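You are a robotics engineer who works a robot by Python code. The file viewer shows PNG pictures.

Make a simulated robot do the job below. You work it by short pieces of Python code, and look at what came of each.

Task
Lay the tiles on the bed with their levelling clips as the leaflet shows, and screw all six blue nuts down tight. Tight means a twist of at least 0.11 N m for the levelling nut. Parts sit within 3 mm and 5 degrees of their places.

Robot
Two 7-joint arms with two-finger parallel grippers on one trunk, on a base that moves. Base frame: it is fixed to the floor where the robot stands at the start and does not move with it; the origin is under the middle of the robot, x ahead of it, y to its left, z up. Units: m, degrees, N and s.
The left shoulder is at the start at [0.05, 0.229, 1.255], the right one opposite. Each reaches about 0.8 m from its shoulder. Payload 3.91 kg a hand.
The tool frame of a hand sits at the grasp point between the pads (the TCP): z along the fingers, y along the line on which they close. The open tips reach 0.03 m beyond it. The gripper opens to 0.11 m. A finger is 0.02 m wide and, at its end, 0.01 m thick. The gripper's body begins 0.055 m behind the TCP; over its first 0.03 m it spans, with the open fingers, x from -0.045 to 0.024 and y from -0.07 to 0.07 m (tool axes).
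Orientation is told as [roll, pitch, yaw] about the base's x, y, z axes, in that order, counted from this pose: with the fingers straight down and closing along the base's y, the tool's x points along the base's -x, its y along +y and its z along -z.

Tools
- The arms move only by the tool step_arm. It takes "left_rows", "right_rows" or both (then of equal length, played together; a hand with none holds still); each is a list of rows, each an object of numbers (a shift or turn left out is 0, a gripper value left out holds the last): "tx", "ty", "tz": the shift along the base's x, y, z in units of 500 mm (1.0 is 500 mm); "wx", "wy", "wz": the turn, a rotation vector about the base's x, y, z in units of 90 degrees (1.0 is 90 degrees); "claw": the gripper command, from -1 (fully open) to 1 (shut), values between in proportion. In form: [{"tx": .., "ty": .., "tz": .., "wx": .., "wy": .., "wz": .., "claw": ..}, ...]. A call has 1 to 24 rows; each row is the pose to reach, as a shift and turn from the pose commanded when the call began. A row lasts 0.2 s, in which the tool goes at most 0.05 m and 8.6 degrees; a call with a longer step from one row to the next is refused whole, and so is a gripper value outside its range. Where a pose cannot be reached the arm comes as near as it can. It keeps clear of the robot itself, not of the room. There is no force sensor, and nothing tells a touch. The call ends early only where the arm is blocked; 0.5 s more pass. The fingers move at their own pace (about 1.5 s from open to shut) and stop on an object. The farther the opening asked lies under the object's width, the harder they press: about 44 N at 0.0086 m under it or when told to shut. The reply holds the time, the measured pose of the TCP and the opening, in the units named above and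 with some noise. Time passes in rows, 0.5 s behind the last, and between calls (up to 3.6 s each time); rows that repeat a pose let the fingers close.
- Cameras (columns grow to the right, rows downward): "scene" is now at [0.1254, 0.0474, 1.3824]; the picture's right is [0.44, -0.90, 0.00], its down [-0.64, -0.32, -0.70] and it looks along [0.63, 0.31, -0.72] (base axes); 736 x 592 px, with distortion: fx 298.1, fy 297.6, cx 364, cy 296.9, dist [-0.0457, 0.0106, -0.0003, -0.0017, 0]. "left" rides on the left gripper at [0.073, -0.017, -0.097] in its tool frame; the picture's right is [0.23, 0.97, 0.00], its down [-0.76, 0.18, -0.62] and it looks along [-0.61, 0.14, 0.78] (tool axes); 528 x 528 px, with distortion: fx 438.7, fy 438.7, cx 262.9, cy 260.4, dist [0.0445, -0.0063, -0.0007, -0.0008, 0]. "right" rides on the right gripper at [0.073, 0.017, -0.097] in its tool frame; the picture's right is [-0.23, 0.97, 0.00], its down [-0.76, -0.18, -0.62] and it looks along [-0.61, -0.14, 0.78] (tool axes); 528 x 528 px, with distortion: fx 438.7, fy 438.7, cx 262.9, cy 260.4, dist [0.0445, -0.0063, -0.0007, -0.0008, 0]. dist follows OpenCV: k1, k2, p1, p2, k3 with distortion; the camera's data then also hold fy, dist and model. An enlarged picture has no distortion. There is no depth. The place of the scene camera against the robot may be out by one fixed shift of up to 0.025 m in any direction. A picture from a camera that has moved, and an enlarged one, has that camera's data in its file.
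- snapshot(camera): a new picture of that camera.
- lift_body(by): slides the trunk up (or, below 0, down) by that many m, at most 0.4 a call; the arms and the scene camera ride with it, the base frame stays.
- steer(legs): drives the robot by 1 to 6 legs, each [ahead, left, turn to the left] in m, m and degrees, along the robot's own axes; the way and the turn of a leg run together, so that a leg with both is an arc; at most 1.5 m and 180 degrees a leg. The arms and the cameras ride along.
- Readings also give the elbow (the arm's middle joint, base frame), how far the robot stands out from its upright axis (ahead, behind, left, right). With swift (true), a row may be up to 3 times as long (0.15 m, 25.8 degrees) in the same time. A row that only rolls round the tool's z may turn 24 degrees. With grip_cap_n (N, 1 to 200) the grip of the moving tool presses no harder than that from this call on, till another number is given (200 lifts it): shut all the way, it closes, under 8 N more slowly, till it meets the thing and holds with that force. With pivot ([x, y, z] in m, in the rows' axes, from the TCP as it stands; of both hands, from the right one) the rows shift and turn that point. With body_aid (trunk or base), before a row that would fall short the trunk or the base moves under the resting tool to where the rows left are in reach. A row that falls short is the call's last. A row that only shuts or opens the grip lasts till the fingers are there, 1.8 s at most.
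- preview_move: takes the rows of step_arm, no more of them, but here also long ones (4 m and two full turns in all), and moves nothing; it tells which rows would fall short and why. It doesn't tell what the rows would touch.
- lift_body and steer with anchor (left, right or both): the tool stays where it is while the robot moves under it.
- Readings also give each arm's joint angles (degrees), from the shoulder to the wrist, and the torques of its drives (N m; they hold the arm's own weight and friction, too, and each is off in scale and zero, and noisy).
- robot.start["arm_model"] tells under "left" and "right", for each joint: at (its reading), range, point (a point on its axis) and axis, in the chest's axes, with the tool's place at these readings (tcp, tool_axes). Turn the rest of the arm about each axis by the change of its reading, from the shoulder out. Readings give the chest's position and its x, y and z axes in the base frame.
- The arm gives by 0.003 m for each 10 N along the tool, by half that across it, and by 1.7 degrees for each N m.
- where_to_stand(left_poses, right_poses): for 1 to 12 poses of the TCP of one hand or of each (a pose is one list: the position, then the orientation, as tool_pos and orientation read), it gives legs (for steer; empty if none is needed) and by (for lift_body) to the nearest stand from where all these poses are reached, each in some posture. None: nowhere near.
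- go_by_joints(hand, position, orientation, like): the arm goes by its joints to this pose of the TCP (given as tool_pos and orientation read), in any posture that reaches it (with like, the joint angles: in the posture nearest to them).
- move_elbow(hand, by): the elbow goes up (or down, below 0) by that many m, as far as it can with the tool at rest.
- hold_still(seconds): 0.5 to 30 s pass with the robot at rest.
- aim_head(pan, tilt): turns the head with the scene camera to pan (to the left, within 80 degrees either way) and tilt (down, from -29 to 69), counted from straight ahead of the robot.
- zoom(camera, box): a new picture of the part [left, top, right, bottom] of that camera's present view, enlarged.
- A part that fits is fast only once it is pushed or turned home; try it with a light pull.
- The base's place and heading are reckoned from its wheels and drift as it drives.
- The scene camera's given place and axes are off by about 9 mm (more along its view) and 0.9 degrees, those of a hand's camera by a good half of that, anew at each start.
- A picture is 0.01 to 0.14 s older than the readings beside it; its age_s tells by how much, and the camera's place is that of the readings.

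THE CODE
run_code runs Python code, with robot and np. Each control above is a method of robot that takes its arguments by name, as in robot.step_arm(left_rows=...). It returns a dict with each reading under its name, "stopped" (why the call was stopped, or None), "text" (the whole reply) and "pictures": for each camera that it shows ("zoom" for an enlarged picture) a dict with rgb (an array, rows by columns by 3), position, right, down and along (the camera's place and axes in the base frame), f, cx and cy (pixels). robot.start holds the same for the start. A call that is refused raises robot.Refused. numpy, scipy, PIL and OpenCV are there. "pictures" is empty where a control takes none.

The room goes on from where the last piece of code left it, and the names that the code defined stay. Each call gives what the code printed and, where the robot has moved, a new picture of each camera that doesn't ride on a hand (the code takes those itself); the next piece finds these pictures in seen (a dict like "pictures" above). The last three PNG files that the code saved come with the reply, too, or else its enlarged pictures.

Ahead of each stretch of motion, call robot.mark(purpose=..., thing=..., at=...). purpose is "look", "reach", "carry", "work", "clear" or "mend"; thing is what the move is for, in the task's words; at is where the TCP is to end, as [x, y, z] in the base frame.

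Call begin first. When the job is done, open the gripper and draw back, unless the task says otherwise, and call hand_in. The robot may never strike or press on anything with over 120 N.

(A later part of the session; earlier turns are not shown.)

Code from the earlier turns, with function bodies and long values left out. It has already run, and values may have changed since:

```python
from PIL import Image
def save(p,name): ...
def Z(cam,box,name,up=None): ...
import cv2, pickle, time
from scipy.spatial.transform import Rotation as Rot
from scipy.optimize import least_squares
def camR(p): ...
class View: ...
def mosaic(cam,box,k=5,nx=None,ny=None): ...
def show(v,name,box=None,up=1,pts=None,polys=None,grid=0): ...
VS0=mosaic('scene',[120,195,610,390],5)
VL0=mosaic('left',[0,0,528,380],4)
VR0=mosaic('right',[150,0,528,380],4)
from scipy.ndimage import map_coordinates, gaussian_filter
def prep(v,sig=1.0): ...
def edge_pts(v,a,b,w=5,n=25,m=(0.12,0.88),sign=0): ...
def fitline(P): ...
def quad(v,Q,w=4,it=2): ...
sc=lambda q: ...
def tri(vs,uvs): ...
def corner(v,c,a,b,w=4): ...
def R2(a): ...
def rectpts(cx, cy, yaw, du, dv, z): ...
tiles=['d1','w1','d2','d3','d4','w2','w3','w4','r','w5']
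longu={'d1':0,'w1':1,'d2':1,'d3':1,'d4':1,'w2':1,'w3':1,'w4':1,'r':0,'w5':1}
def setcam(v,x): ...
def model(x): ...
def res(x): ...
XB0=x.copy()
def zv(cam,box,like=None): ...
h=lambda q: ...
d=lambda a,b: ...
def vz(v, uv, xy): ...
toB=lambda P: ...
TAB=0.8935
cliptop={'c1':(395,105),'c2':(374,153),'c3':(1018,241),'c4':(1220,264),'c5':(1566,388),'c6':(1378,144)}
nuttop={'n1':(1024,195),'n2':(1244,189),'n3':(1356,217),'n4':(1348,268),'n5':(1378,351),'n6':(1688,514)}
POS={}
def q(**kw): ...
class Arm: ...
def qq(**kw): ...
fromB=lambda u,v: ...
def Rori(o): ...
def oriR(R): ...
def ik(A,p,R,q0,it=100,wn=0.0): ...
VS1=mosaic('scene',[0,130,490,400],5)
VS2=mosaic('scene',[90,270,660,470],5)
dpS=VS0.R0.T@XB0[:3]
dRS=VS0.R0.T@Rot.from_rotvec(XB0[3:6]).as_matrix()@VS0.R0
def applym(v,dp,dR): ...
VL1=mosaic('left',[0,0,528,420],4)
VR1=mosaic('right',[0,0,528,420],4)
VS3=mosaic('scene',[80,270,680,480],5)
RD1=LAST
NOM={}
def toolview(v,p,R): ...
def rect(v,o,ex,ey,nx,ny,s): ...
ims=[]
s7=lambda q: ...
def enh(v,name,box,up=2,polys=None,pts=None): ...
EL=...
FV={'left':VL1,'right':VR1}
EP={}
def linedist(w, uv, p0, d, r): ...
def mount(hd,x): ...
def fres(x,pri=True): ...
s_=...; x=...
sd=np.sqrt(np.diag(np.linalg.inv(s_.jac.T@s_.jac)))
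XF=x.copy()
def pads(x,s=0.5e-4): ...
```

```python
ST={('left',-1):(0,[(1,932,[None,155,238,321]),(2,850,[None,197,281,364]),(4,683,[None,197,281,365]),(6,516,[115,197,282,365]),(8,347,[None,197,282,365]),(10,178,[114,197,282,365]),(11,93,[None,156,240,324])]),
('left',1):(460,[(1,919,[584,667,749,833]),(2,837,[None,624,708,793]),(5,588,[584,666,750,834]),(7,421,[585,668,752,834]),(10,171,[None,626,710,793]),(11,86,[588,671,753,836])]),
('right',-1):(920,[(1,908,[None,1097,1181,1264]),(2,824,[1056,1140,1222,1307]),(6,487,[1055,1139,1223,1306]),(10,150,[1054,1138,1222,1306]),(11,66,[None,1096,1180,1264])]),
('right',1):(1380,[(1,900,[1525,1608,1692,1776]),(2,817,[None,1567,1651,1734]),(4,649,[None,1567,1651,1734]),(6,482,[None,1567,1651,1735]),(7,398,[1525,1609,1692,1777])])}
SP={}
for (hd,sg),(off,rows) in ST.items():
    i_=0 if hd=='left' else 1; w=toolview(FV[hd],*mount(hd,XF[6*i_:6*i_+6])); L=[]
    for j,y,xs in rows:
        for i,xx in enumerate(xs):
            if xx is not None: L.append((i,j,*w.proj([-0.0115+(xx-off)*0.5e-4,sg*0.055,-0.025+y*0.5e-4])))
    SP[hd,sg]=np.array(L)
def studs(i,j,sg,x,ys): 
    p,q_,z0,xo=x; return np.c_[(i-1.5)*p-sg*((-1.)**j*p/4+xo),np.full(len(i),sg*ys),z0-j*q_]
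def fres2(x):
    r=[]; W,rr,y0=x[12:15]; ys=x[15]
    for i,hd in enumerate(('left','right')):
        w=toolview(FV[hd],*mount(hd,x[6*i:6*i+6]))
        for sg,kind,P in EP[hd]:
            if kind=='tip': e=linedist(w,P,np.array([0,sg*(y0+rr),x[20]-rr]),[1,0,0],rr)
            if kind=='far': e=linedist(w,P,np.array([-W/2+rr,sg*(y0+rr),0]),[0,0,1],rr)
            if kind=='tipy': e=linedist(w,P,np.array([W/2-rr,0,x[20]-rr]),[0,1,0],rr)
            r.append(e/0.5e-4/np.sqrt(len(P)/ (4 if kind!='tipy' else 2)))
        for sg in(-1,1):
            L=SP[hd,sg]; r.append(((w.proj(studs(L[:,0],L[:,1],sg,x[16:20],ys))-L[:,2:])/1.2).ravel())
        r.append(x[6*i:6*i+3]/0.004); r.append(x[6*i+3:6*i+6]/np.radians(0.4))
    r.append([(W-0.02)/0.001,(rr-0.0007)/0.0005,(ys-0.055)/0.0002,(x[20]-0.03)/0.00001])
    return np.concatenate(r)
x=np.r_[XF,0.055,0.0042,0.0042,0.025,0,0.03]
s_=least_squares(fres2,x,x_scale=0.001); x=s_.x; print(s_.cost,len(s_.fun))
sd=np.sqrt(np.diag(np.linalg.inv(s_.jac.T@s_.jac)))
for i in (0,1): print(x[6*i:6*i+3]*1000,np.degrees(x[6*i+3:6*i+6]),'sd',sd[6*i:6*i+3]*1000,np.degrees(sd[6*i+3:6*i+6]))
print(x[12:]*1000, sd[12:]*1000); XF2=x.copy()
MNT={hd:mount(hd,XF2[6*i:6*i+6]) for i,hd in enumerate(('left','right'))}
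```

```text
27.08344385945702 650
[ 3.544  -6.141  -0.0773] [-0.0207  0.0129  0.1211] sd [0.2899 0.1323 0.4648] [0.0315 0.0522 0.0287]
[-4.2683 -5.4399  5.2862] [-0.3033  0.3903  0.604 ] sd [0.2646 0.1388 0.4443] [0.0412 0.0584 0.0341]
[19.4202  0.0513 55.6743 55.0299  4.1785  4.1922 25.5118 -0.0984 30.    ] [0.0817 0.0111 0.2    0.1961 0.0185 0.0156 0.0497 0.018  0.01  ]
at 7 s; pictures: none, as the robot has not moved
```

```python
src=r'''
DIM=dict(pit=0.0784,pk=0.03556,BU=0.2009,BV=0.4525,BH=0.017,TL=0.0754,TW=0.0581,TT=0.0106,CF=0.034,CT=0.0022,RL=0.0278,RH=0.0128,RT=0.0025,
         SR=0.005,S0=0.017,S1=0.0443,TR=0.004,CH=0.0463,NH=0.0235,NO=0.00536,NB=0.0109,NF=0.0198,NT=0.0035,NW=0.0177,WT=0.0037,WH=0.0232)
def Rz(a): c,s=np.cos(a),np.sin(a); return np.array([[c,-s,0],[s,c,0],[0,0,1.]])
def sq(hx,hy,z,cx=0,cy=0): return np.array([[cx+hx,cy+hy,z],[cx+hx,cy-hy,z],[cx-hx,cy-hy,z],[cx-hx,cy+hy,z]])
NRM=np.array([[1,0,0],[0,-1,0],[-1,0,0],[0,1,0.]])
# edges: id -> (kind, a, b/radius, rule, normal).  object origin: centre of the underside (bed: centre of the top)
def edges(t,D):
    E={}
    if t=='bed':
        for k in range(6):
            Q=sq(D['pk']/2,D['pk']/2,0,0,(2.5-k)*D['pit'])
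            for i in range(4): E['p%d%d'%(k,i)]=('l',Q[i],Q[(i+1)%4],'all',None)
        Q=sq(D['BU']/2,D['BV']/2,0); Qb=Q-[0,0,D['BH']]
        for i in range(4): E['t%d'%i]=('l',Q[i],Q[(i+1)%4],'all' if i==2 else 'back',NRM[i])
        E['b2']=('l',Qb[2],Qb[3],'front',NRM[2])
    elif t in('tile','dtile'):
        Q=sq(D['TW']/2,D['TL']/2,D['TT']); Qb=Q*[1,1,0]
        for i in range(4):
            E['t%d'%i]=('l',Q[i],Q[(i+1)%4],'clear' if t=='tile' else 'back',NRM[i]); E['b%d'%i]=('l',Qb[i],Qb[(i+1)%4],'front',NRM[i])
    elif t=='clip':
        Q=sq(D['CF']/2,D['CF']/2,D['CT'])
        for i in range(4):
            E['t%d'%i]=('l',Q[i],Q[(i+1)%4],'clear',NRM[i])
        E['s0']=('s',np.array([0,0,D['S0']+0.002]),np.array([0,0,D['S1']-0.001]),D['SR'],1); E['s1']=('s',np.array([0,0,D['S0']+0.002]),np.array([0,0,D['S1']-0.001]),D['SR'],-1)
        E['top']=('c',np.array([0,0,D['CH']]),D['TR'],'all',None)
    elif t=='nut':
        E['hole']=('c',np.array([0,0,D['NH']]),D['NO'],'all',None)
        E['fb']=('c',np.array([0,0,0.]),D['NF'],'front',None); E['ft']=('c',np.array([0,0,D['NT']]),D['NF'],'back',None)
        for i in range(4):
            n=NRM[i]; s=NRM[(i+1)%4]
            for sg in(1,-1):
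                a=n*(D['NB']+0.001)+sg*s*D['WT']/2+[0,0,D['WH']]; b=n*(D['NW']-0.001)+sg*s*D['WT']/2+[0,0,D['WH']]
                E['w%d%d'%(i,sg)]=('l',a,b,'back',sg*s)
    return E
def prims(t,D):  # (centre, half sizes, is_cylinder)
    if t=='bed': return [([0,0,-D['BH']/2-0.0003],[D['BU']/2,D['BV']/2,D['BH']/2],0)]
    if t in('tile','dtile'): return [([0,0,D['TT']/2],[D['TW']/2,D['TL']/2,D['TT']/2],0)]
    if t=='clip': return [([0,0,D['RH']/2],[D['RL']/2,D['RT']/2,D['RH']/2],0),([0,0,D['RH']/2],[D['RT']/2,D['RL']/2,D['RH']/2],0),([0,0,(D['S0']+D['S1'])/2],[D['SR'],D['SR'],(D['S1']-D['S0'])/2],1),([0,0,D['CT']/2],[D['CF']/2,D['CF']/2,D['CT']/2],0)]
    if t=='nut': return [([0,0,D['NH']/2],[D['NB'],D['NB'],D['NH']/2],1),([0,0,D['NH']/2],[D['NW'],D['WT']/2,D['NH']/2],0),([0,0,D['NH']/2],[D['WT']/2,D['NW'],D['NH']/2],0),([0,0,D['NT']/2],[D['NF'],D['NF'],D['NT']/2],1)]
def handprims(w):
    L=[]
    for s in(-1,1):
        L.append(([0,s*(w/2+0.0062),0.012],[0.0102,0.0062,0.0182],0)); L.append(([0,s*(w/2+0.0095),-0.032],[0.0105,0.0095,0.029],0))
    L.append(([-0.0105,0,-0.085],[0.0345,0.075,0.031],0)); return L
def hits(P,C,p,R,pr,grow):
    c,hf,cyl=pr; o=(P-p)@R-c; d=(C-P)@R; hf=np.array(hf)+grow; d=np.where(np.abs(d)<1e-9,1e-9,d)
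    t1=(-hf-o)/d; t2=(hf-o)/d; lo=np.minimum(t1,t2); hi=np.maximum(t1,t2)
    if cyl:
        a=(d[:,:2]**2).sum(1); b=(o[:,:2]*d[:,:2]).sum(1); cc=(o[:,:2]**2).sum(1)-hf[0]**2; q=b*b-a*cc; s=np.sqrt(np.maximum(q,0))
        l=np.maximum((-b-s)/a,lo[:,2]); u=np.minimum((-b+s)/a,hi[:,2]); return (q>0)&(u>np.maximum(l,0))&(l<1),l
    l=lo.max(1); u=hi.min(1); return (u>np.maximum(l,0))&(l<1),l
def occl(P,C,OB,me,hands):
    m=np.zeros(len(P),bool)
    for k,o in OB.items():
        if k!=me and o['t']!='bed':
            d=P.mean(0)-C; d/=np.linalg.norm(d)
            if np.linalg.norm(np.cross(o['p']-C,d))>0.08+np.linalg.norm(P[0]-P[-1]): continue
        for pr in prims(o['t'],DIM):
            if k==me or o['t']=='bed': m|=hits(P,C,o['p'],o['R'],pr,-0.0004)[0]; h_,l=hits(P,C,o['p'],o['R'],pr,0.0006); m|=h_&(l>0)
            else:
                h_,l=hits(P,C,o['p'],o['R'],pr,0.0008); m|=(h_&(l>0))|hits(P,C,o['p'],o['R'],pr,-0.0004)[0]
    for p,R,w in hands:
        for pr in handprims(w): m|=hits(P,C,p,R,pr,0.0008)[0]
    return m
def samples(v,o,e,step=6):
    p,R=o['p'],o['R']; C=R.T@(v.pos-p)
    if e[0]=='l':
        a,b=e[1],e[2]
        if e[3]!='all':
            d=C-(a+b)/2; c=(d@e[4])/np.linalg.norm(d)
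            if (e[3]=='back' and c>0.0) or (e[3]=='front' and c<0.12) or (e[3]=='clear' and 0.0<c<0.2): return None
        L=np.linalg.norm(v.proj(p+R@a)-v.proj(p+R@b))
        if not np.isfinite(L): return None
        n=int(np.clip(L/step,4,60)); P=a+np.linspace(0.06,0.94,n)[:,None]*(b-a); T=np.tile(b-a,(n,1))
    elif e[0]=='s':
        a,b=e[1],e[2]; d=C[:2]; L=np.linalg.norm(d); d=d/L; c=e[3]/L; off=np.r_[e[3]*(c*d+e[4]*np.sqrt(1-c*c)*np.array([-d[1],d[0]])),0]
        P=a+off+np.linspace(0,1,20)[:,None]*(b-a); T=np.tile(b-a,(20,1))
    else:
        th=np.linspace(0,2*np.pi,48,endpoint=False); N=np.c_[np.cos(th),np.sin(th),0*th]; P=e[1]+e[2]*N; T=np.c_[-N[:,1],N[:,0],0*th]
        if e[3]!='all':
            d=C-P; c=(d*N).sum(1)/np.linalg.norm(d,axis=1); k=c>0.15 if e[3]=='front' else c<-0.05; P=P[k];T=T[k]
            if len(P)<3: return None
    return p+P@R.T,T@R.T/np.linalg.norm(T,axis=1)[:,None]
def gimg(v):
    if not hasattr(v,'gg'): v.gg=[gaussian_filter(255*(v.rgb[...,c].astype(np.float32)/255)**0.7,1.0) for c in range(3)]; v.valid=cv2.erode((v.rgb.max(-1)>0).astype(np.uint8),np.ones((7,7),np.uint8))
    return v.gg
def measure(v,OB,name,wmm=0.6,hands=(),only=None,minG=1.5):
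    g=gimg(v); o=OB[name]; out=[]; H,W=v.rgb.shape[:2]
    for eid,e in edges(o['t'],DIM).items():
        if only and not only(eid): continue
        s_=samples(v,o,e)
        if s_ is None: continue
        P,T=s_; zc=(P-v.pos)@v.R[:,2]
        if zc.min()<0.02: continue
        uv=v.proj(P); w=max(2.5,wmm*1e-3*v.f/zc.mean()); k=(uv[:,0]>w+3)&(uv[:,0]<W-w-4)&(uv[:,1]>w+3)&(uv[:,1]<H-w-4)
        if k.sum()<3: continue
        P,T,uv=P[k],T[k],uv[k]; k=~occl(P,v.pos,OB,name,hands)&(v.valid[uv[:,1].astype(int),uv[:,0].astype(int)]>0)
        if k.sum()<3: continue
        P,T,uv=P[k],T[k],uv[k]; t=v.proj(P+1e-4*T)-uv; t/=np.linalg.norm(t,axis=1)[:,None]; nn=np.c_[-t[:,1],t[:,0]]
        s=np.arange(-w,w+0.01,0.33); I=0
        for dt in(-1.5,0,1.5):
            Q=uv[:,None]+s[None,:,None]*nn[:,None]+dt*t[:,None]; I=I+np.stack([map_coordinates(c,[Q[...,1],Q[...,0]],order=1,mode='nearest') for c in g],-1)/3
        G=np.linalg.norm(np.gradient(I,0.33,axis=1),axis=-1); Gw=G*(1-0.5*(s/w)**2); pts=[]
        for i in range(len(P)):
            j=np.argmax(Gw[i])
            while 0<j<len(s)-1 and G[i,j+1]>G[i,j]: j+=1
            while 0<j<len(s)-1 and G[i,j-1]>G[i,j]: j-=1
            if j==0 or j==len(s)-1 or G[i,j]<minG: continue
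            lo=max(j-4,0);hi=min(j+5,len(s)); gg=np.maximum(G[i,lo:hi]-0.7*G[i,j],0); pts.append(uv[i]+(gg*s[lo:hi]).sum()/gg.sum()*nn[i])
        if len(pts)>=3: out.append((name,eid,np.array(pts)))
    return out
def eres(v,o,e,uv):  # in metres, across the line of sight
    p,R=o['p'],o['R']; C=R.T@(v.pos-p); D=v.ray(uv)@R
    if e[0] in'ls':
        d=e[2]-e[1]; n=np.cross(D,d); n/=np.linalg.norm(n,axis=1)[:,None]; r=n@(e[1]-C)
        return r if e[0]=='l' else np.abs(r)-e[3]
    X=C+D*((e[1][2]-C[2])/D[:,2])[:,None]; rad=np.linalg.norm(X[:,:2],axis=1); N=X[:,:2]/rad[:,None]
    T=np.c_[-N[:,1],N[:,0],0*rad]; n=np.cross(D,T); n/=np.linalg.norm(n,axis=1)[:,None]
    return (rad-e[2])*np.abs((n[:,:2]*N).sum(1))
def vres(v,OB,Ms,D=None,EC=None,rob=True):
    D=D or DIM; EC={} if EC is None else EC; r=[]
    for name,eid,uv in Ms:
        o=OB[name]
        if o['t'] not in EC: EC[o['t']]=edges(o['t'],D)
        dist=np.linalg.norm(v.pos-o['p']); sig=np.hypot(0.5*dist/v.f,0.00004)*(2 if eid[0] in 'bfw' else 1)
        e=eres(v,o,EC[o['t']][eid],uv)/sig
        if rob: e=np.sign(e)*np.sqrt(np.log1p((e/1.5)**2))*1.5
        r.append(e*np.sqrt(min(1,(8 if EC[o['t']][eid][0]=='c' else 4)/len(uv))))
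    return np.concatenate(r) if r else np.zeros(0)
def overlay(v,OB,fn,box=None,up=1,hands=(),Ms=None,names=None,grid=0,gamma=0.75):
    im=(255*(v.rgb/255.)**gamma).astype(np.uint8)
    if box is None: box=[0,0,im.shape[1],im.shape[0]]
    l,t,r_,b=[int(x) for x in box]; l=max(l,0); t=max(t,0); im=np.ascontiguousarray(im[t:b,l:r_])
    im=cv2.resize(im,None,fx=up,fy=up,interpolation=cv2.INTER_CUBIC if up>1 else cv2.INTER_AREA)
    for name in (names if names is not None else OB):
        o=OB[name]
        for eid,e in edges(o['t'],DIM).items():
            s_=samples(v,o,e,step=8/up)
            if s_ is None or ((s_[0]-v.pos)@v.R[:,2]).min()<0.02: continue
            P=s_[0][~occl(s_[0],v.pos,OB,name,hands)]
            for q in (v.proj(P)-[l,t]+0.5)*up-0.5:
                if abs(q).max()<1e4: cv2.circle(im,(int(q[0]*16),int(q[1]*16)),16,(255,0,255) if o['t'] in('clip','nut') else (0,255,0),-1,cv2.LINE_AA,4)
    if fn: Image.fromarray(im).save(fn)
    return im
'''
open('vis.py','w').write(src); exec(src)
bx,by,ba,bz=XB0[18:22]
OB={'bed':dict(t='bed',p=np.array([bx,by,bz]),R=Rz(ba))}
for j,k in enumerate(tiles):
    OB[k]=dict(t='dtile' if k[0]=='d' else 'tile',p=np.r_[XB0[30+3*j:32+3*j],TAB],R=Rz(XB0[32+3*j]+(np.pi/2 if longu[k] else 0)))
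res(XB0)
# first guess of the clips' and nuts' turn from the best edge score in the start picture
def score(v,OB,name):
    g=gimg(v); o=OB[name]; S=[]
    for eid,e in edges(o['t'],DIM).items():
        if eid[0] not in 'tw' or eid=='top': continue
        s_=samples(v,o,e,2)
        if s_ is None: continue
        P,T=s_; k=~occl(P,v.pos,{name:o},name,()); P=P[k];T=T[k]
        if len(P)==0: continue
        uv=v.proj(P); t=v.proj(P+1e-4*T)-uv; t/=np.linalg.norm(t,axis=1)[:,None]; nn=np.c_[-t[:,1],t[:,0]]
        f=lambda Q:np.stack([map_coordinates(c,[Q[:,1],Q[:,0]],order=1,mode='nearest') for c in g],-1)
        S+=list(np.linalg.norm(f(uv+1.5*nn)-f(uv-1.5*nn),axis=1))
    return np.mean(S) if S else 0
def bestyaw(vs,OB,k):
    sc_=[]
    for a in range(0,90,2):
        OB[k]['R']=Rz(np.radians(a)); sc_.append(sum(score(v,OB,k) for v in vs))
    a=2*int(np.argmax(sc_)); OB[k]['R']=Rz(np.radians(a)); return a
for k in list(cliptop)+list(nuttop):
    OB[k]=dict(t='clip' if k[0]=='c' else 'nut',p=np.r_[POS[k],TAB],R=np.eye(3)); print(k,bestyaw([VS0],OB,k),end='; ')
overlay(VS0,OB,'a.png',box=[1250,150,2350,920],up=1.5); overlay(VS0,OB,'b.png',box=[300,100,1350,800],up=1.5)
```

```text
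c1 58; c2 72; c3 56; c4 78; c5 84; c6 84; n1 60; n2 76; n3 22; n4 60; n5 70; n6 56;
at 7 s; pictures: a.png, b.png
```

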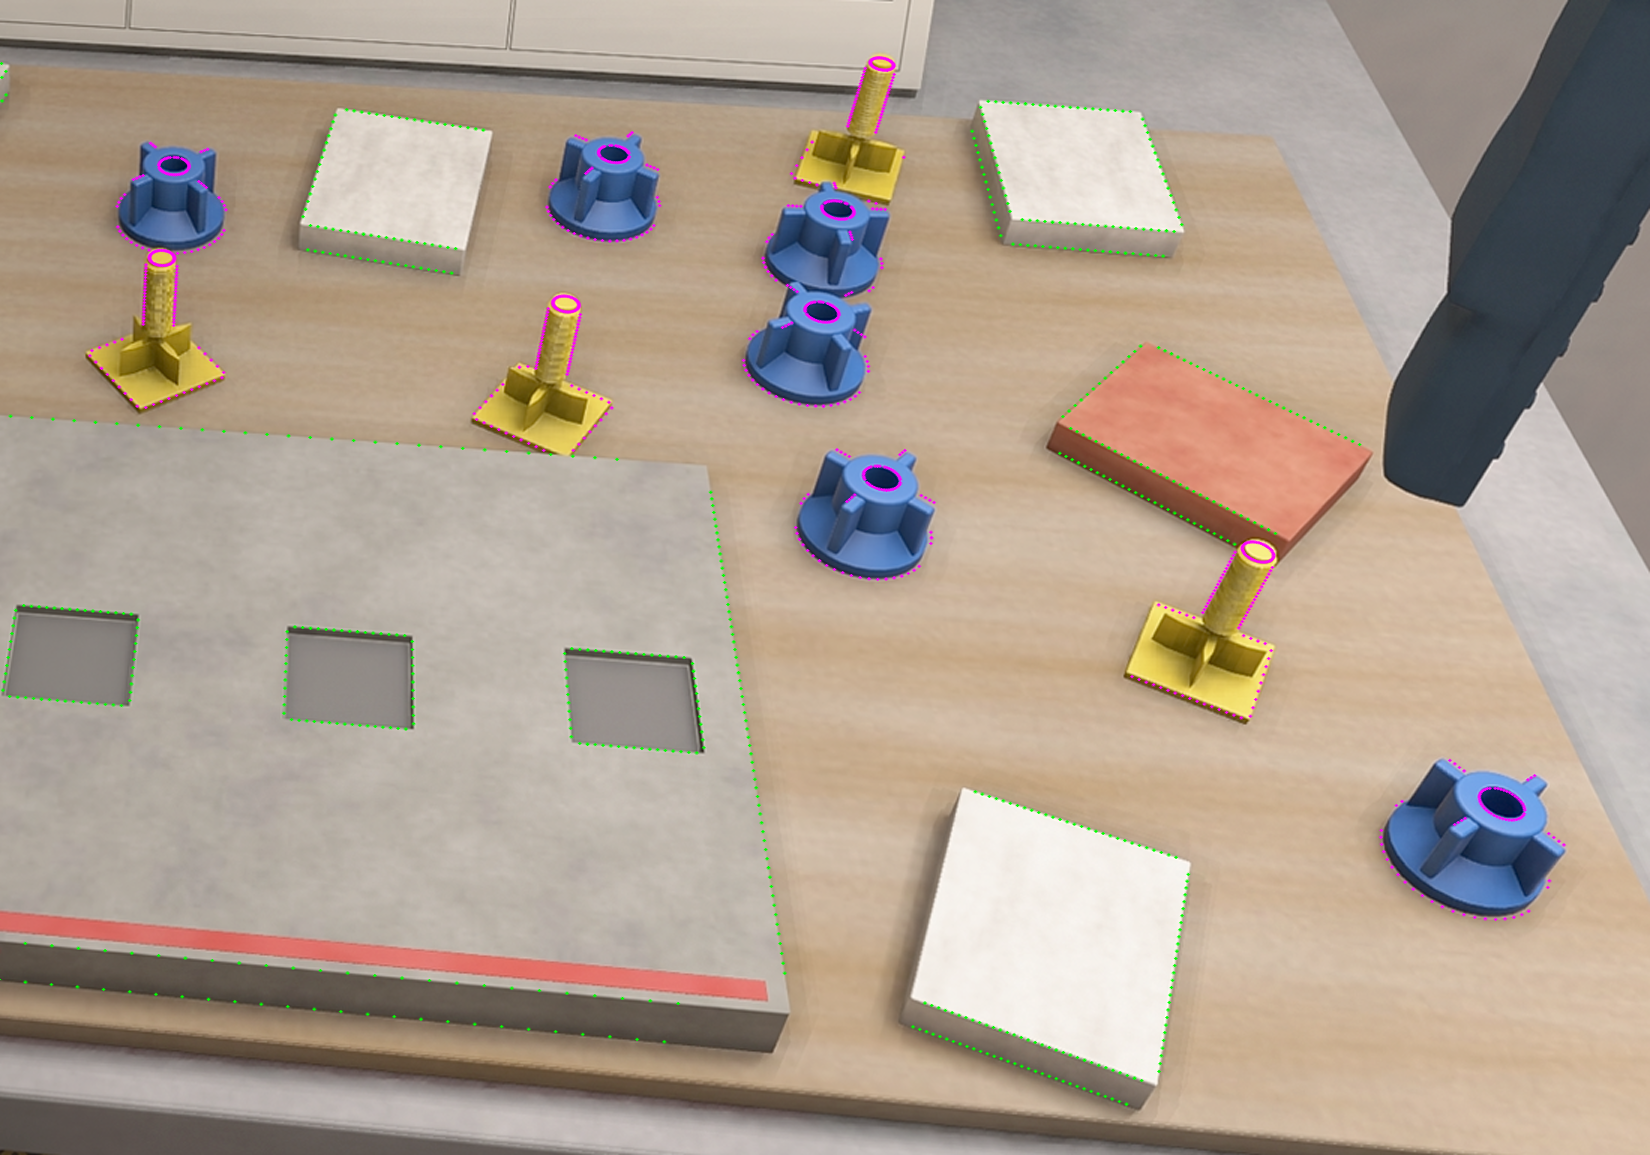

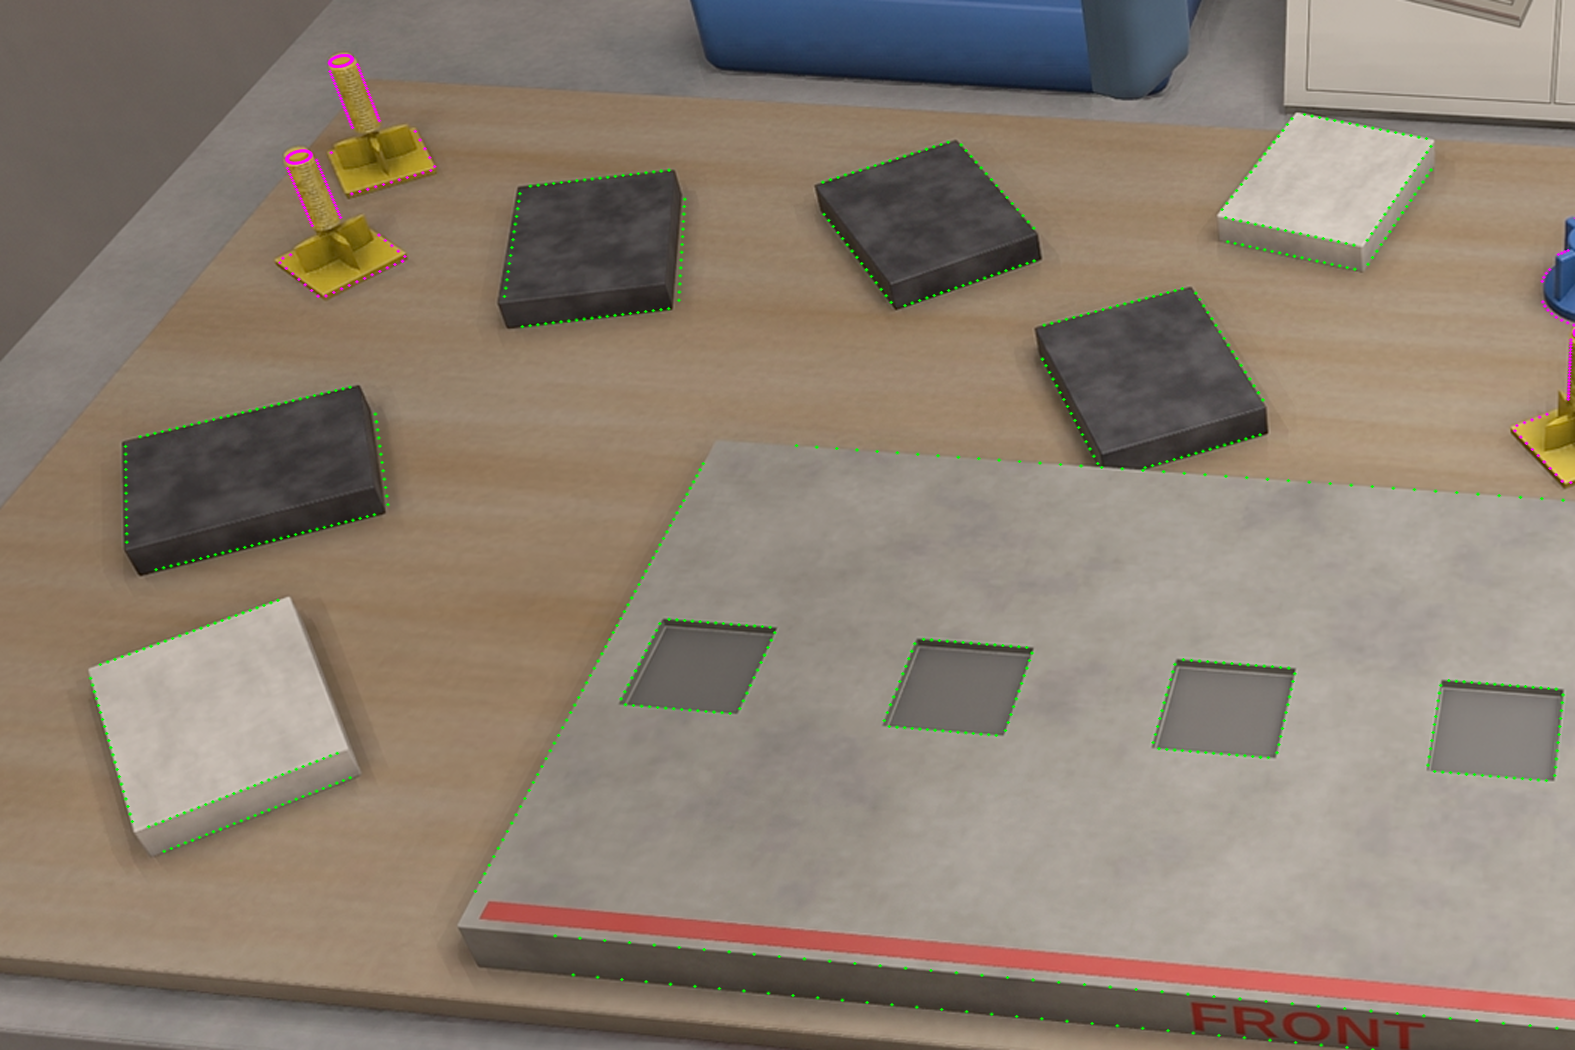

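```python
src2=r'''
def toolpose(v):  # true tool pose from the (corrected) camera pose
    p,R=MNT[v.cam]; Rt=v.R@R.T; return v.pos-Rt@p,Rt
def toolread(v):  # tool pose as the camera reading tells it
    p,R=NOM[v.cam]; Rt=v.R0@R.T; return v.pos0-Rt@p,Rt
def settool(v,pt,Rt):
    p,R=MNT[v.cam]; v.pos=pt+Rt@p; v.R=Rt@R
def hands_of(v):
    H=list(getattr(v,'hands',[]))
    if v.cam!='scene': H=H+[(*toolpose(v),getattr(v,'w',0.11))]
    return H
def coarse(v,OB,names,rad=30,hands=None):
    g=gimg(v); hands=hands_of(v) if hands is None else hands; UV=[];NN=[]; H,W=v.rgb.shape[:2]
    for name in names:
        o=OB[name]
        for eid,e in edges(o['t'],DIM).items():
            s_=samples(v,o,e,12)
            if s_ is None or ((s_[0]-v.pos)@v.R[:,2]).min()<0.02: continue
            P,T=s_; uv=v.proj(P); k=(uv[:,0]>0)&(uv[:,0]<W)&(uv[:,1]>0)&(uv[:,1]<H)
            if k.sum()<2: continue
            P,T=P[k],T[k]; k=~occl(P,v.pos,OB,name,hands); P,T=P[k],T[k]
            if len(P)==0: continue
            uv=v.proj(P); t=v.proj(P+1e-4*T)-uv; t/=np.linalg.norm(t,axis=1)[:,None]; UV.append(uv); NN.append(np.c_[-t[:,1],t[:,0]])
    UV=np.concatenate(UV);NN=np.concatenate(NN); st=max(1,rad/12); best=[]
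    gs=np.stack([gaussian_filter(c,st*0.7) for c in g],-1)
    f=lambda Q:gs[np.clip(Q[:,1].round().astype(int),0,H-1),np.clip(Q[:,0].round().astype(int),0,W-1)]
    for dx in np.arange(-rad,rad+.1,st):
        for dy in np.arange(-rad,rad+.1,st):
            Q=UV+[dx,dy]; best.append((np.minimum(np.linalg.norm(f(Q+1.2*st*NN)-f(Q-1.2*st*NN),axis=1),40).mean(),dx,dy))
    return max(best)
def shiftcam(v,dx,dy,depth):
    v.pos=v.pos-(v.R[:,0]*dx+v.R[:,1]*dy)*depth/v.f
def visible(v,OB,names=None):
    H,W=v.rgb.shape[:2]; L=[]
    for k in (names or OB):
        o=OB[k]; z=(o['p']-v.pos)@v.R[:,2]
        if k=='bed': L.append(k); continue
        if z<0.03: continue
        uv=v.proj(o['p']); m=0.04*v.f/z
        if -m<uv[0]<W+m and -m<uv[1]<H+m: L.append(k)
    return L
def locate(v,OB,names=None,ws=(2.0,1.0,0.5),rad=0,sp=0.002,sr=0.2,verbose=True):
    names=visible(v,OB,names); p0,R0=v.pos.copy(),v.R.copy()
    if rad:
        s_,dx,dy=coarse(v,OB,names,rad); shiftcam(v,dx,dy,(v.pos[2]-0.9)/abs(v.R[2,2]))
    for w in ws:
        Ms=sum([measure(v,OB,k,w,hands_of(v)) for k in names],[]); pa,Ra=v.pos.copy(),v.R.copy(); EC={}
        def f(x,rob=True):
            v.pos=pa+x[:3]; v.R=Rot.from_rotvec(x[3:]).as_matrix()@Ra
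            return np.r_[vres(v,OB,Ms,EC=EC,rob=rob),(v.pos-p0)/sp,Rot.from_matrix(v.R@R0.T).as_rotvec()/np.radians(sr)]
        x=np.zeros(6)
        if w>0.8: x=least_squares(f,x,x_scale=1e-3,loss='soft_l1',args=(False,),max_nfev=15).x
        s_=least_squares(f,x,x_scale=1e-3,max_nfev=25); f(s_.x)
    v.Ms=Ms; e=np.concatenate([eres(v,OB[n],EC[OB[n]['t']][i],uv) for n,i,uv in Ms]) if Ms else np.zeros(1)
    v.cov=np.linalg.inv(s_.jac.T@s_.jac)
    if verbose: print('located',v.cam,len(Ms),'edges; median %.3f mm'%(1000*np.median(np.abs(e))),'shift',np.round(1000*(v.pos-p0),1),'rot',np.round(np.degrees(Rot.from_matrix(v.R@R0.T).as_rotvec()),2),'sd',np.round(1000*np.sqrt(np.diag(v.cov))[:3],2))
'''
open('vis2.py','w').write(src2); exec(src2)
t=time.time()
for v in (VL1,VR1): settool(v,*toolread(v))
for v in (VS1,VS3): applym(v,dpS,dRS)
# the other hand hides parts in the scene pictures
hs=lambda rd:[(np.array(rd[h_+'_tool_pos']),Rori(rd[h_+'_orientation']),rd[h_+'_width']) for h_ in('left','right')]
VS0.hands=VS1.hands=hs(robot.start); VS3.hands=hs(RD1); VS2.hands=[(p-0.023*np.r_[np.cos(ba),np.sin(ba),0],R,w) for p,R,w in hs(RD1)]
for v in (VS0,VL0,VR0): locate(v,OB,ws=(1,0.6),sp=0.01,sr=1)
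for v in (VS1,VS2,VS3,VL1,VR1): locate(v,OB,rad=36,ws=(3,1.5,0.6),sp=0.01,sr=1)
print(time.time()-t)
overlay(VL1,OB,'a.png',up=0.7,hands=hands_of(VL1)); overlay(VR1,OB,'b.png',up=0.7,hands=hands_of(VR1)); overlay(VS3,OB,'c.png',up=0.6)
```

```text
located scene 145 edges; median 0.162 mm shift [ 0.   0.2 -0.1] rot [-0.01  0.   -0.02] sd [0.1  0.14 0.13]
located left 54 edges; median 0.049 mm shift [ 0.1 -0.2 -0. ] rot [ 0.02  0.01 -0.01] sd [0.09 0.13 0.09]
located right 31 edges; median 0.129 mm shift [ 0.2  0.  -0.1] rot [ 0.01  0.02 -0.02] sd [0.2  0.38 0.33]
located scene 143 edges; median 0.127 mm shift [-4.8  2.7  1.6] rot [ 0.   -0.01 -0.01] sd [0.1  0.13 0.13]
located scene 142 edges; median 0.142 mm shift [-3.1  0.4 -0.8] rot [0.02 0.   0.23] sd [0.09 0.12 0.1 ]
located scene 140 edges; median 0.141 mm shift [-3.1  0.6 -0.7] rot [ 0.03 -0.    0.23] sd [0.09 0.12 0.1 ]
located left 29 edges; median 0.130 mm shift [-6.  11.5 -1.7] rot [-0.57 -0.75  0.14] sd [0.33 0.25 0.33]
located right 80 edges; median 0.088 mm shift [0.2 6.6 2.6] rot [-0.07 -0.04  0.48] sd [0.09 0.11 0.09]
32.59629416465759
at 7 s; pictures: a.png, b.png, c.png
```

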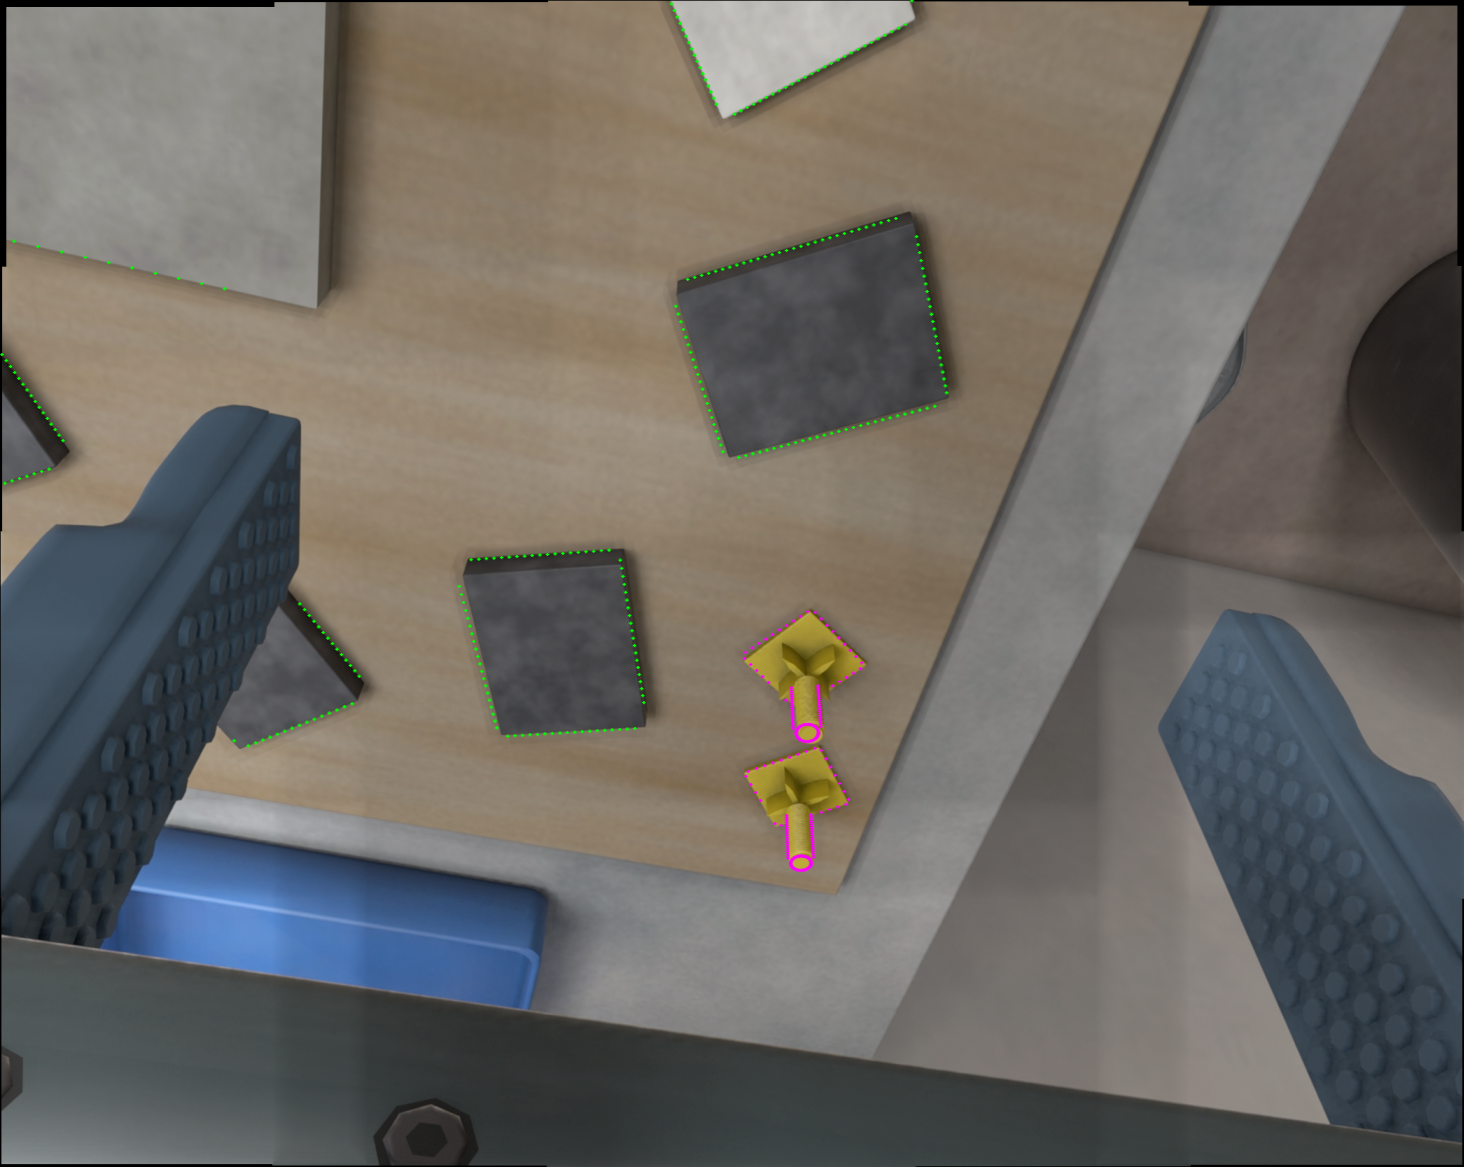

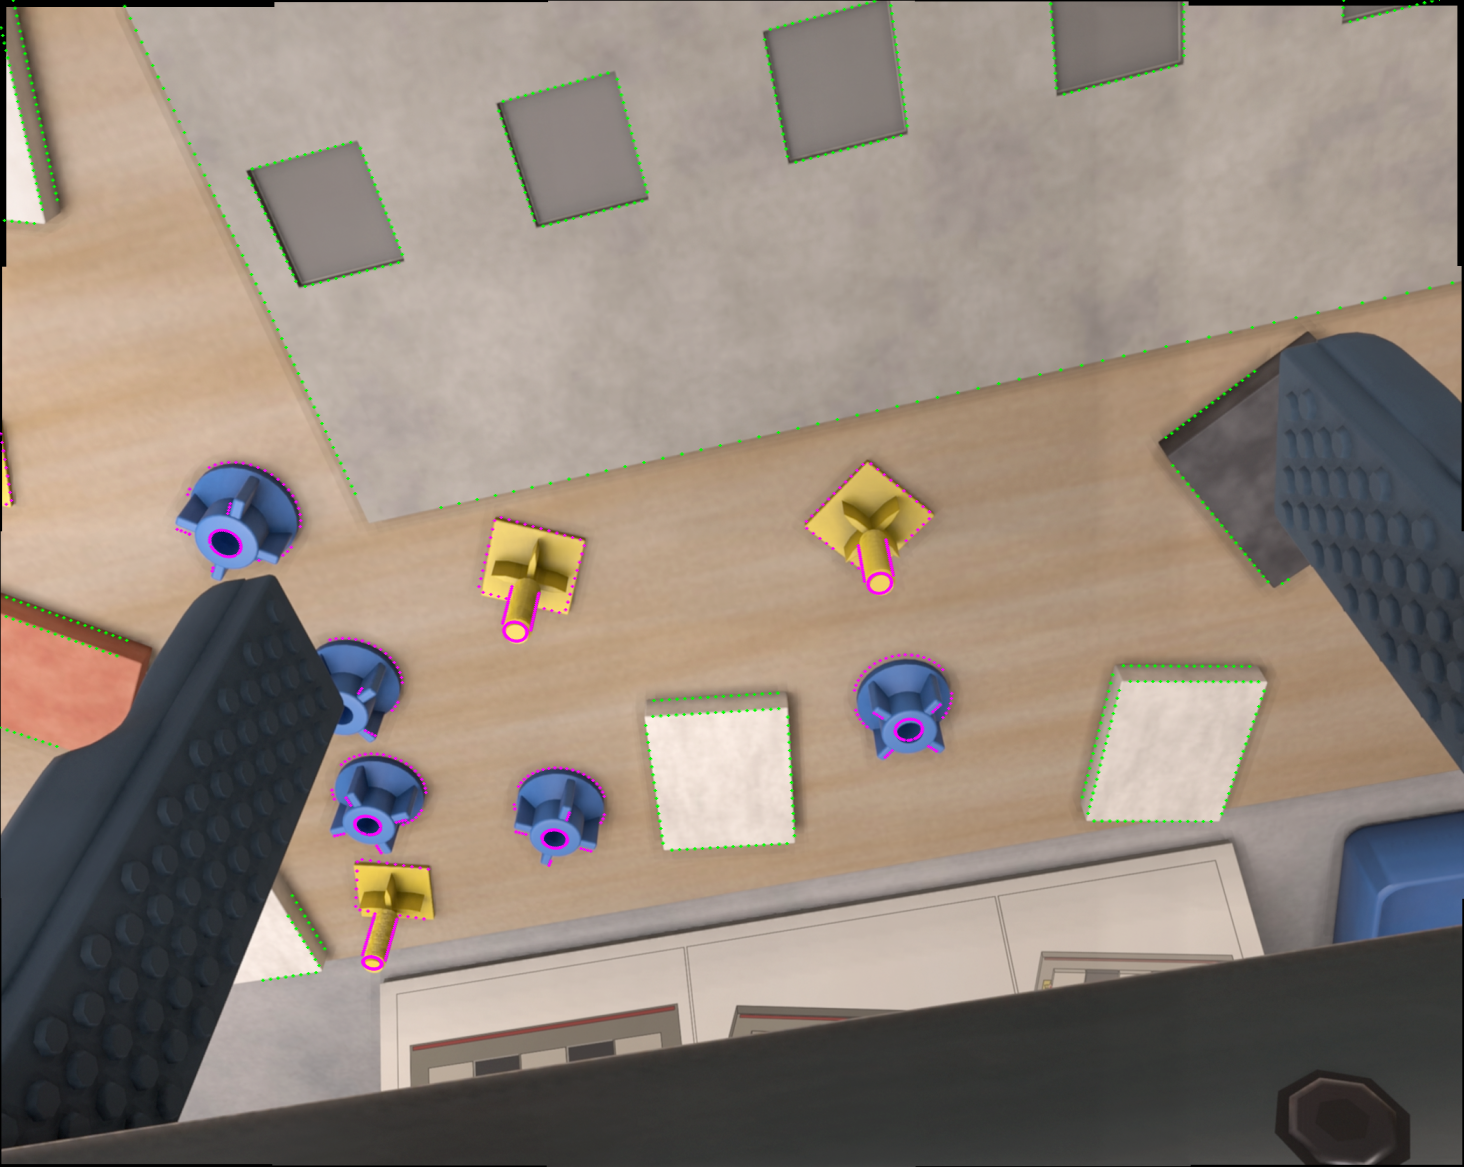

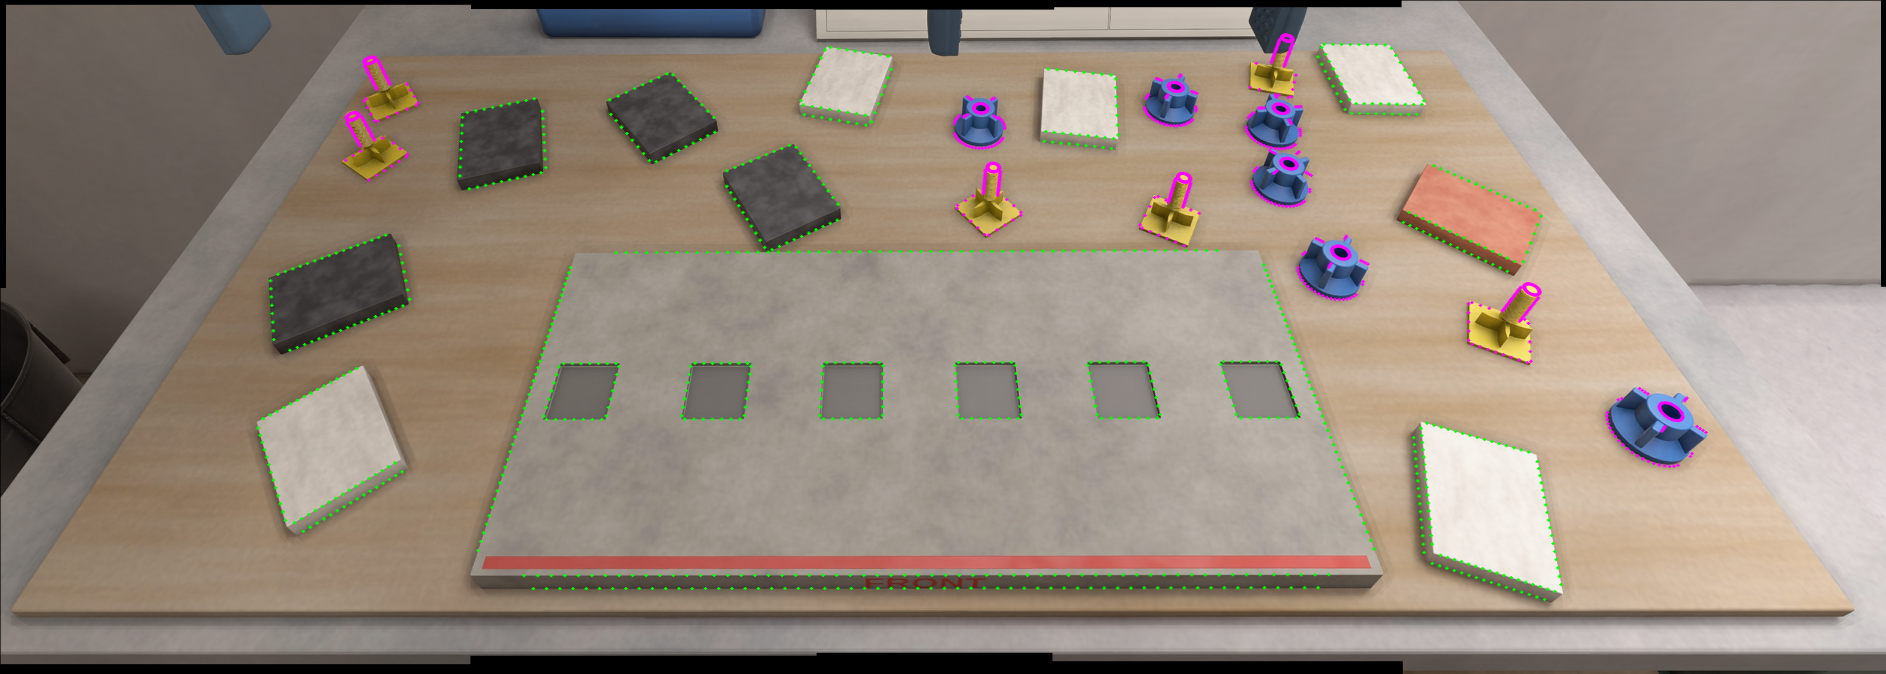

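```python
src3=r'''
import copy
def yawof(R): return np.arctan2(R[1,0],R[0,0])
def BA(views,dims,free,nfev=8,flat=None):
    # each view has .OB (objects as they stood; dicts may be shared) and .Ms; free: list of object dicts with a free x,y,yaw
    d0=np.array([DIM[k] for k in dims]); vp=[(v.pos.copy(),v.R.copy()) for v in views]; op=[(o['p'].copy(),o['R'].copy()) for o in free]
    nv,no,nd=len(views),len(free),len(dims); N=6*nv+3*no+nd
    blocks=[]
    for i,v in enumerate(views):
        for k in sorted(set(m[0] for m in v.Ms)):
            o=v.OB[k]; j=[a for a,b in enumerate(free) if b is o]; blocks.append((i,k,j[0] if j else None,[m for m in v.Ms if m[0]==k]))
    def apply(x):
        for i,v in enumerate(views): v.pos=vp[i][0]+x[6*i:6*i+3]; v.R=Rot.from_rotvec(x[6*i+3:6*i+6]).as_matrix()@vp[i][1]
        for k,d in zip(dims,d0+x[N-nd:]): DIM[k]=float(d)
        for j,o in enumerate(free):
            a=x[6*nv+3*j:6*nv+3*j+3]; o['p']=op[j][0]+[a[0],a[1],0]; o['R']=Rz(a[2])@op[j][1]
            if o.get('ontable',True): o['p'][2]=OB['bed']['p'][2]-DIM['BH']
    def ev(x):
        apply(x); EC={}; return [vres(views[i],views[i].OB,ms,EC=EC,rob=False) for i,k,j,ms in blocks]
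    x=np.zeros(N)
    for it in range(nfev):
        r0=ev(x); off=np.r_[0,np.cumsum([len(r) for r in r0])]; J=np.zeros((off[-1],N))
        for c in range(6):
            d=x.copy(); d[c:6*nv:6]+=1e-6; r1=ev(d)
            for b,(i,k,j,ms) in enumerate(blocks): J[off[b]:off[b+1],6*i+c]=(r1[b]-r0[b])/1e-6
        for c in range(3):
            d=x.copy(); d[6*nv+c:6*nv+3*no:3]+=1e-6; r1=ev(d)
            for b,(i,k,j,ms) in enumerate(blocks):
                if j is not None: J[off[b]:off[b+1],6*nv+3*j+c]=(r1[b]-r0[b])/1e-6
        for c in range(nd):
            d=x.copy(); d[N-nd+c]+=1e-6; J[:,N-nd+c]=(np.concatenate(ev(d))-np.concatenate(r0))/1e-6
        r=np.concatenate(r0); w=1/(1+(r/(2.0 if it<2 else 0.8))**2)
        Pw=np.r_[np.tile([1/0.02]*3+[1/0.03]*3,nv),np.tile([1/0.01,1/0.01,1/0.2],no),np.full(nd,1/0.001)]**2
        Hs=(J*w[:,None]).T@J+np.diag(Pw); x=x-np.linalg.solve(Hs,(J*w[:,None]).T@r+Pw*x)
    r=np.concatenate(ev(x)); print('BA median',np.median(np.abs(r)),len(r)); return np.sqrt(np.diag(np.linalg.inv(Hs)))[N-nd:]
def remeasure(v,w): v.Ms=sum([measure(v,v.OB,k,w,hands_of(v)) for k in visible(v,v.OB)],[])
'''
open('vis3.py','w').write(src3); exec(src3)
views=[VS0,VL0,VR0,VS1,VS2,VS3,VL1,VR1]
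for v in views: v.OB=dict(OB)
dims=['pk','BU','BV','BH','TL','TW','TT','CF','CT','SR','TR','CH','NH','NO','NF','NT','WT','WH']
t=time.time()
for w in (1.5,0.8,0.5):
    for v in views: remeasure(v,w)
    sd=BA(views,dims,[OB[k] for k in OB if k!='bed'],6)
    print({k:round(DIM[k]*1000,2) for k in dims},time.time()-t)
print(np.round(sd*1000,2))
for v in (VL0,VR0,VL1,VR1):
    p,R=toolpose(v); p0,R0=toolread(v); print(v.cam,p,np.round(1000*(p-p0),1),np.round(np.degrees(Rot.from_matrix(R@R0.T).as_rotvec()),2))
for v in (VS0,VS1,VS2,VS3): print(np.round(1000*(v.pos-v.pos0),1),np.round(np.degrees(Rot.from_matrix(v.R@v.R0.T).as_rotvec()),2))
```

```text
BA median 0.08926194314896868 15581
{'pk': 35.53, 'BU': 200.8, 'BV': 452.51, 'BH': 17.51, 'TL': 75.24, 'TW': 58.07, 'TT': 11.3, 'CF': 33.96, 'CT': 2.25, 'SR': 4.87, 'TR': 4.11, 'CH': 46.69, 'NH': 23.87, 'NO': 5.14, 'NF': 19.03, 'NT': 3.46, 'WT': 3.55, 'WH': 22.51} 14.595475196838379
BA median 0.07583713949454135 15330
{'pk': 35.53, 'BU': 200.76, 'BV': 452.51, 'BH': 17.63, 'TL': 75.23, 'TW': 58.08, 'TT': 11.39, 'CF': 33.95, 'CT': 2.36, 'SR': 4.87, 'TR': 4.0, 'CH': 46.94, 'NH': 23.92, 'NO': 5.13, 'NF': 19.0, 'NT': 3.54, 'WT': 3.7, 'WH': 22.4} 27.09088945388794
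BA median 0.07569655847126999 15252
{'pk': 35.53, 'BU': 200.74, 'BV': 452.51, 'BH': 17.67, 'TL': 75.22, 'TW': 58.08, 'TT': 11.41, 'CF': 33.95, 'CT': 2.38, 'SR': 4.87, 'TR': 3.95, 'CH': 47.01, 'NH': 23.93, 'NO': 5.13, 'NF': 19.0, 'NT': 3.56, 'WT': 3.69, 'WH': 22.4} 39.12579131126404
[0.02 0.07 0.07 0.08 0.04 0.03 0.05 0.03 0.07 0.01 0.02 0.07 0.07 0.02 0.05 0.21 0.23 0.58]
left [0.4383 0.3379 1.1877] [-0.7  6.5  3.4] [-0.03  0.02  0.11]
right [ 0.412  -0.0688  1.2059] [1.5 3.  2.4] [0.08 0.1  0.44]
left [0.4126 0.6049 1.1879] [-1.9  8.1  3. ] [-0.1   0.05  0.24]
right [0.5248 0.213  1.2062] [0.6 7.1 2.8] [-0.06  0.07  0.51]
[ 4.8 14.8 -5.3] [ 0.72 -0.25  0.05]
[ 5.2 14.2 -5.5] [ 0.5  -0.54 -0.03]
[ 3.8 14.9 -5.2] [ 0.68 -0.31  0.31]
[ 3.9 15.2 -5.2] [ 0.68 -0.31  0.31]
at 7 s; pictures: none, as the robot has not moved
```

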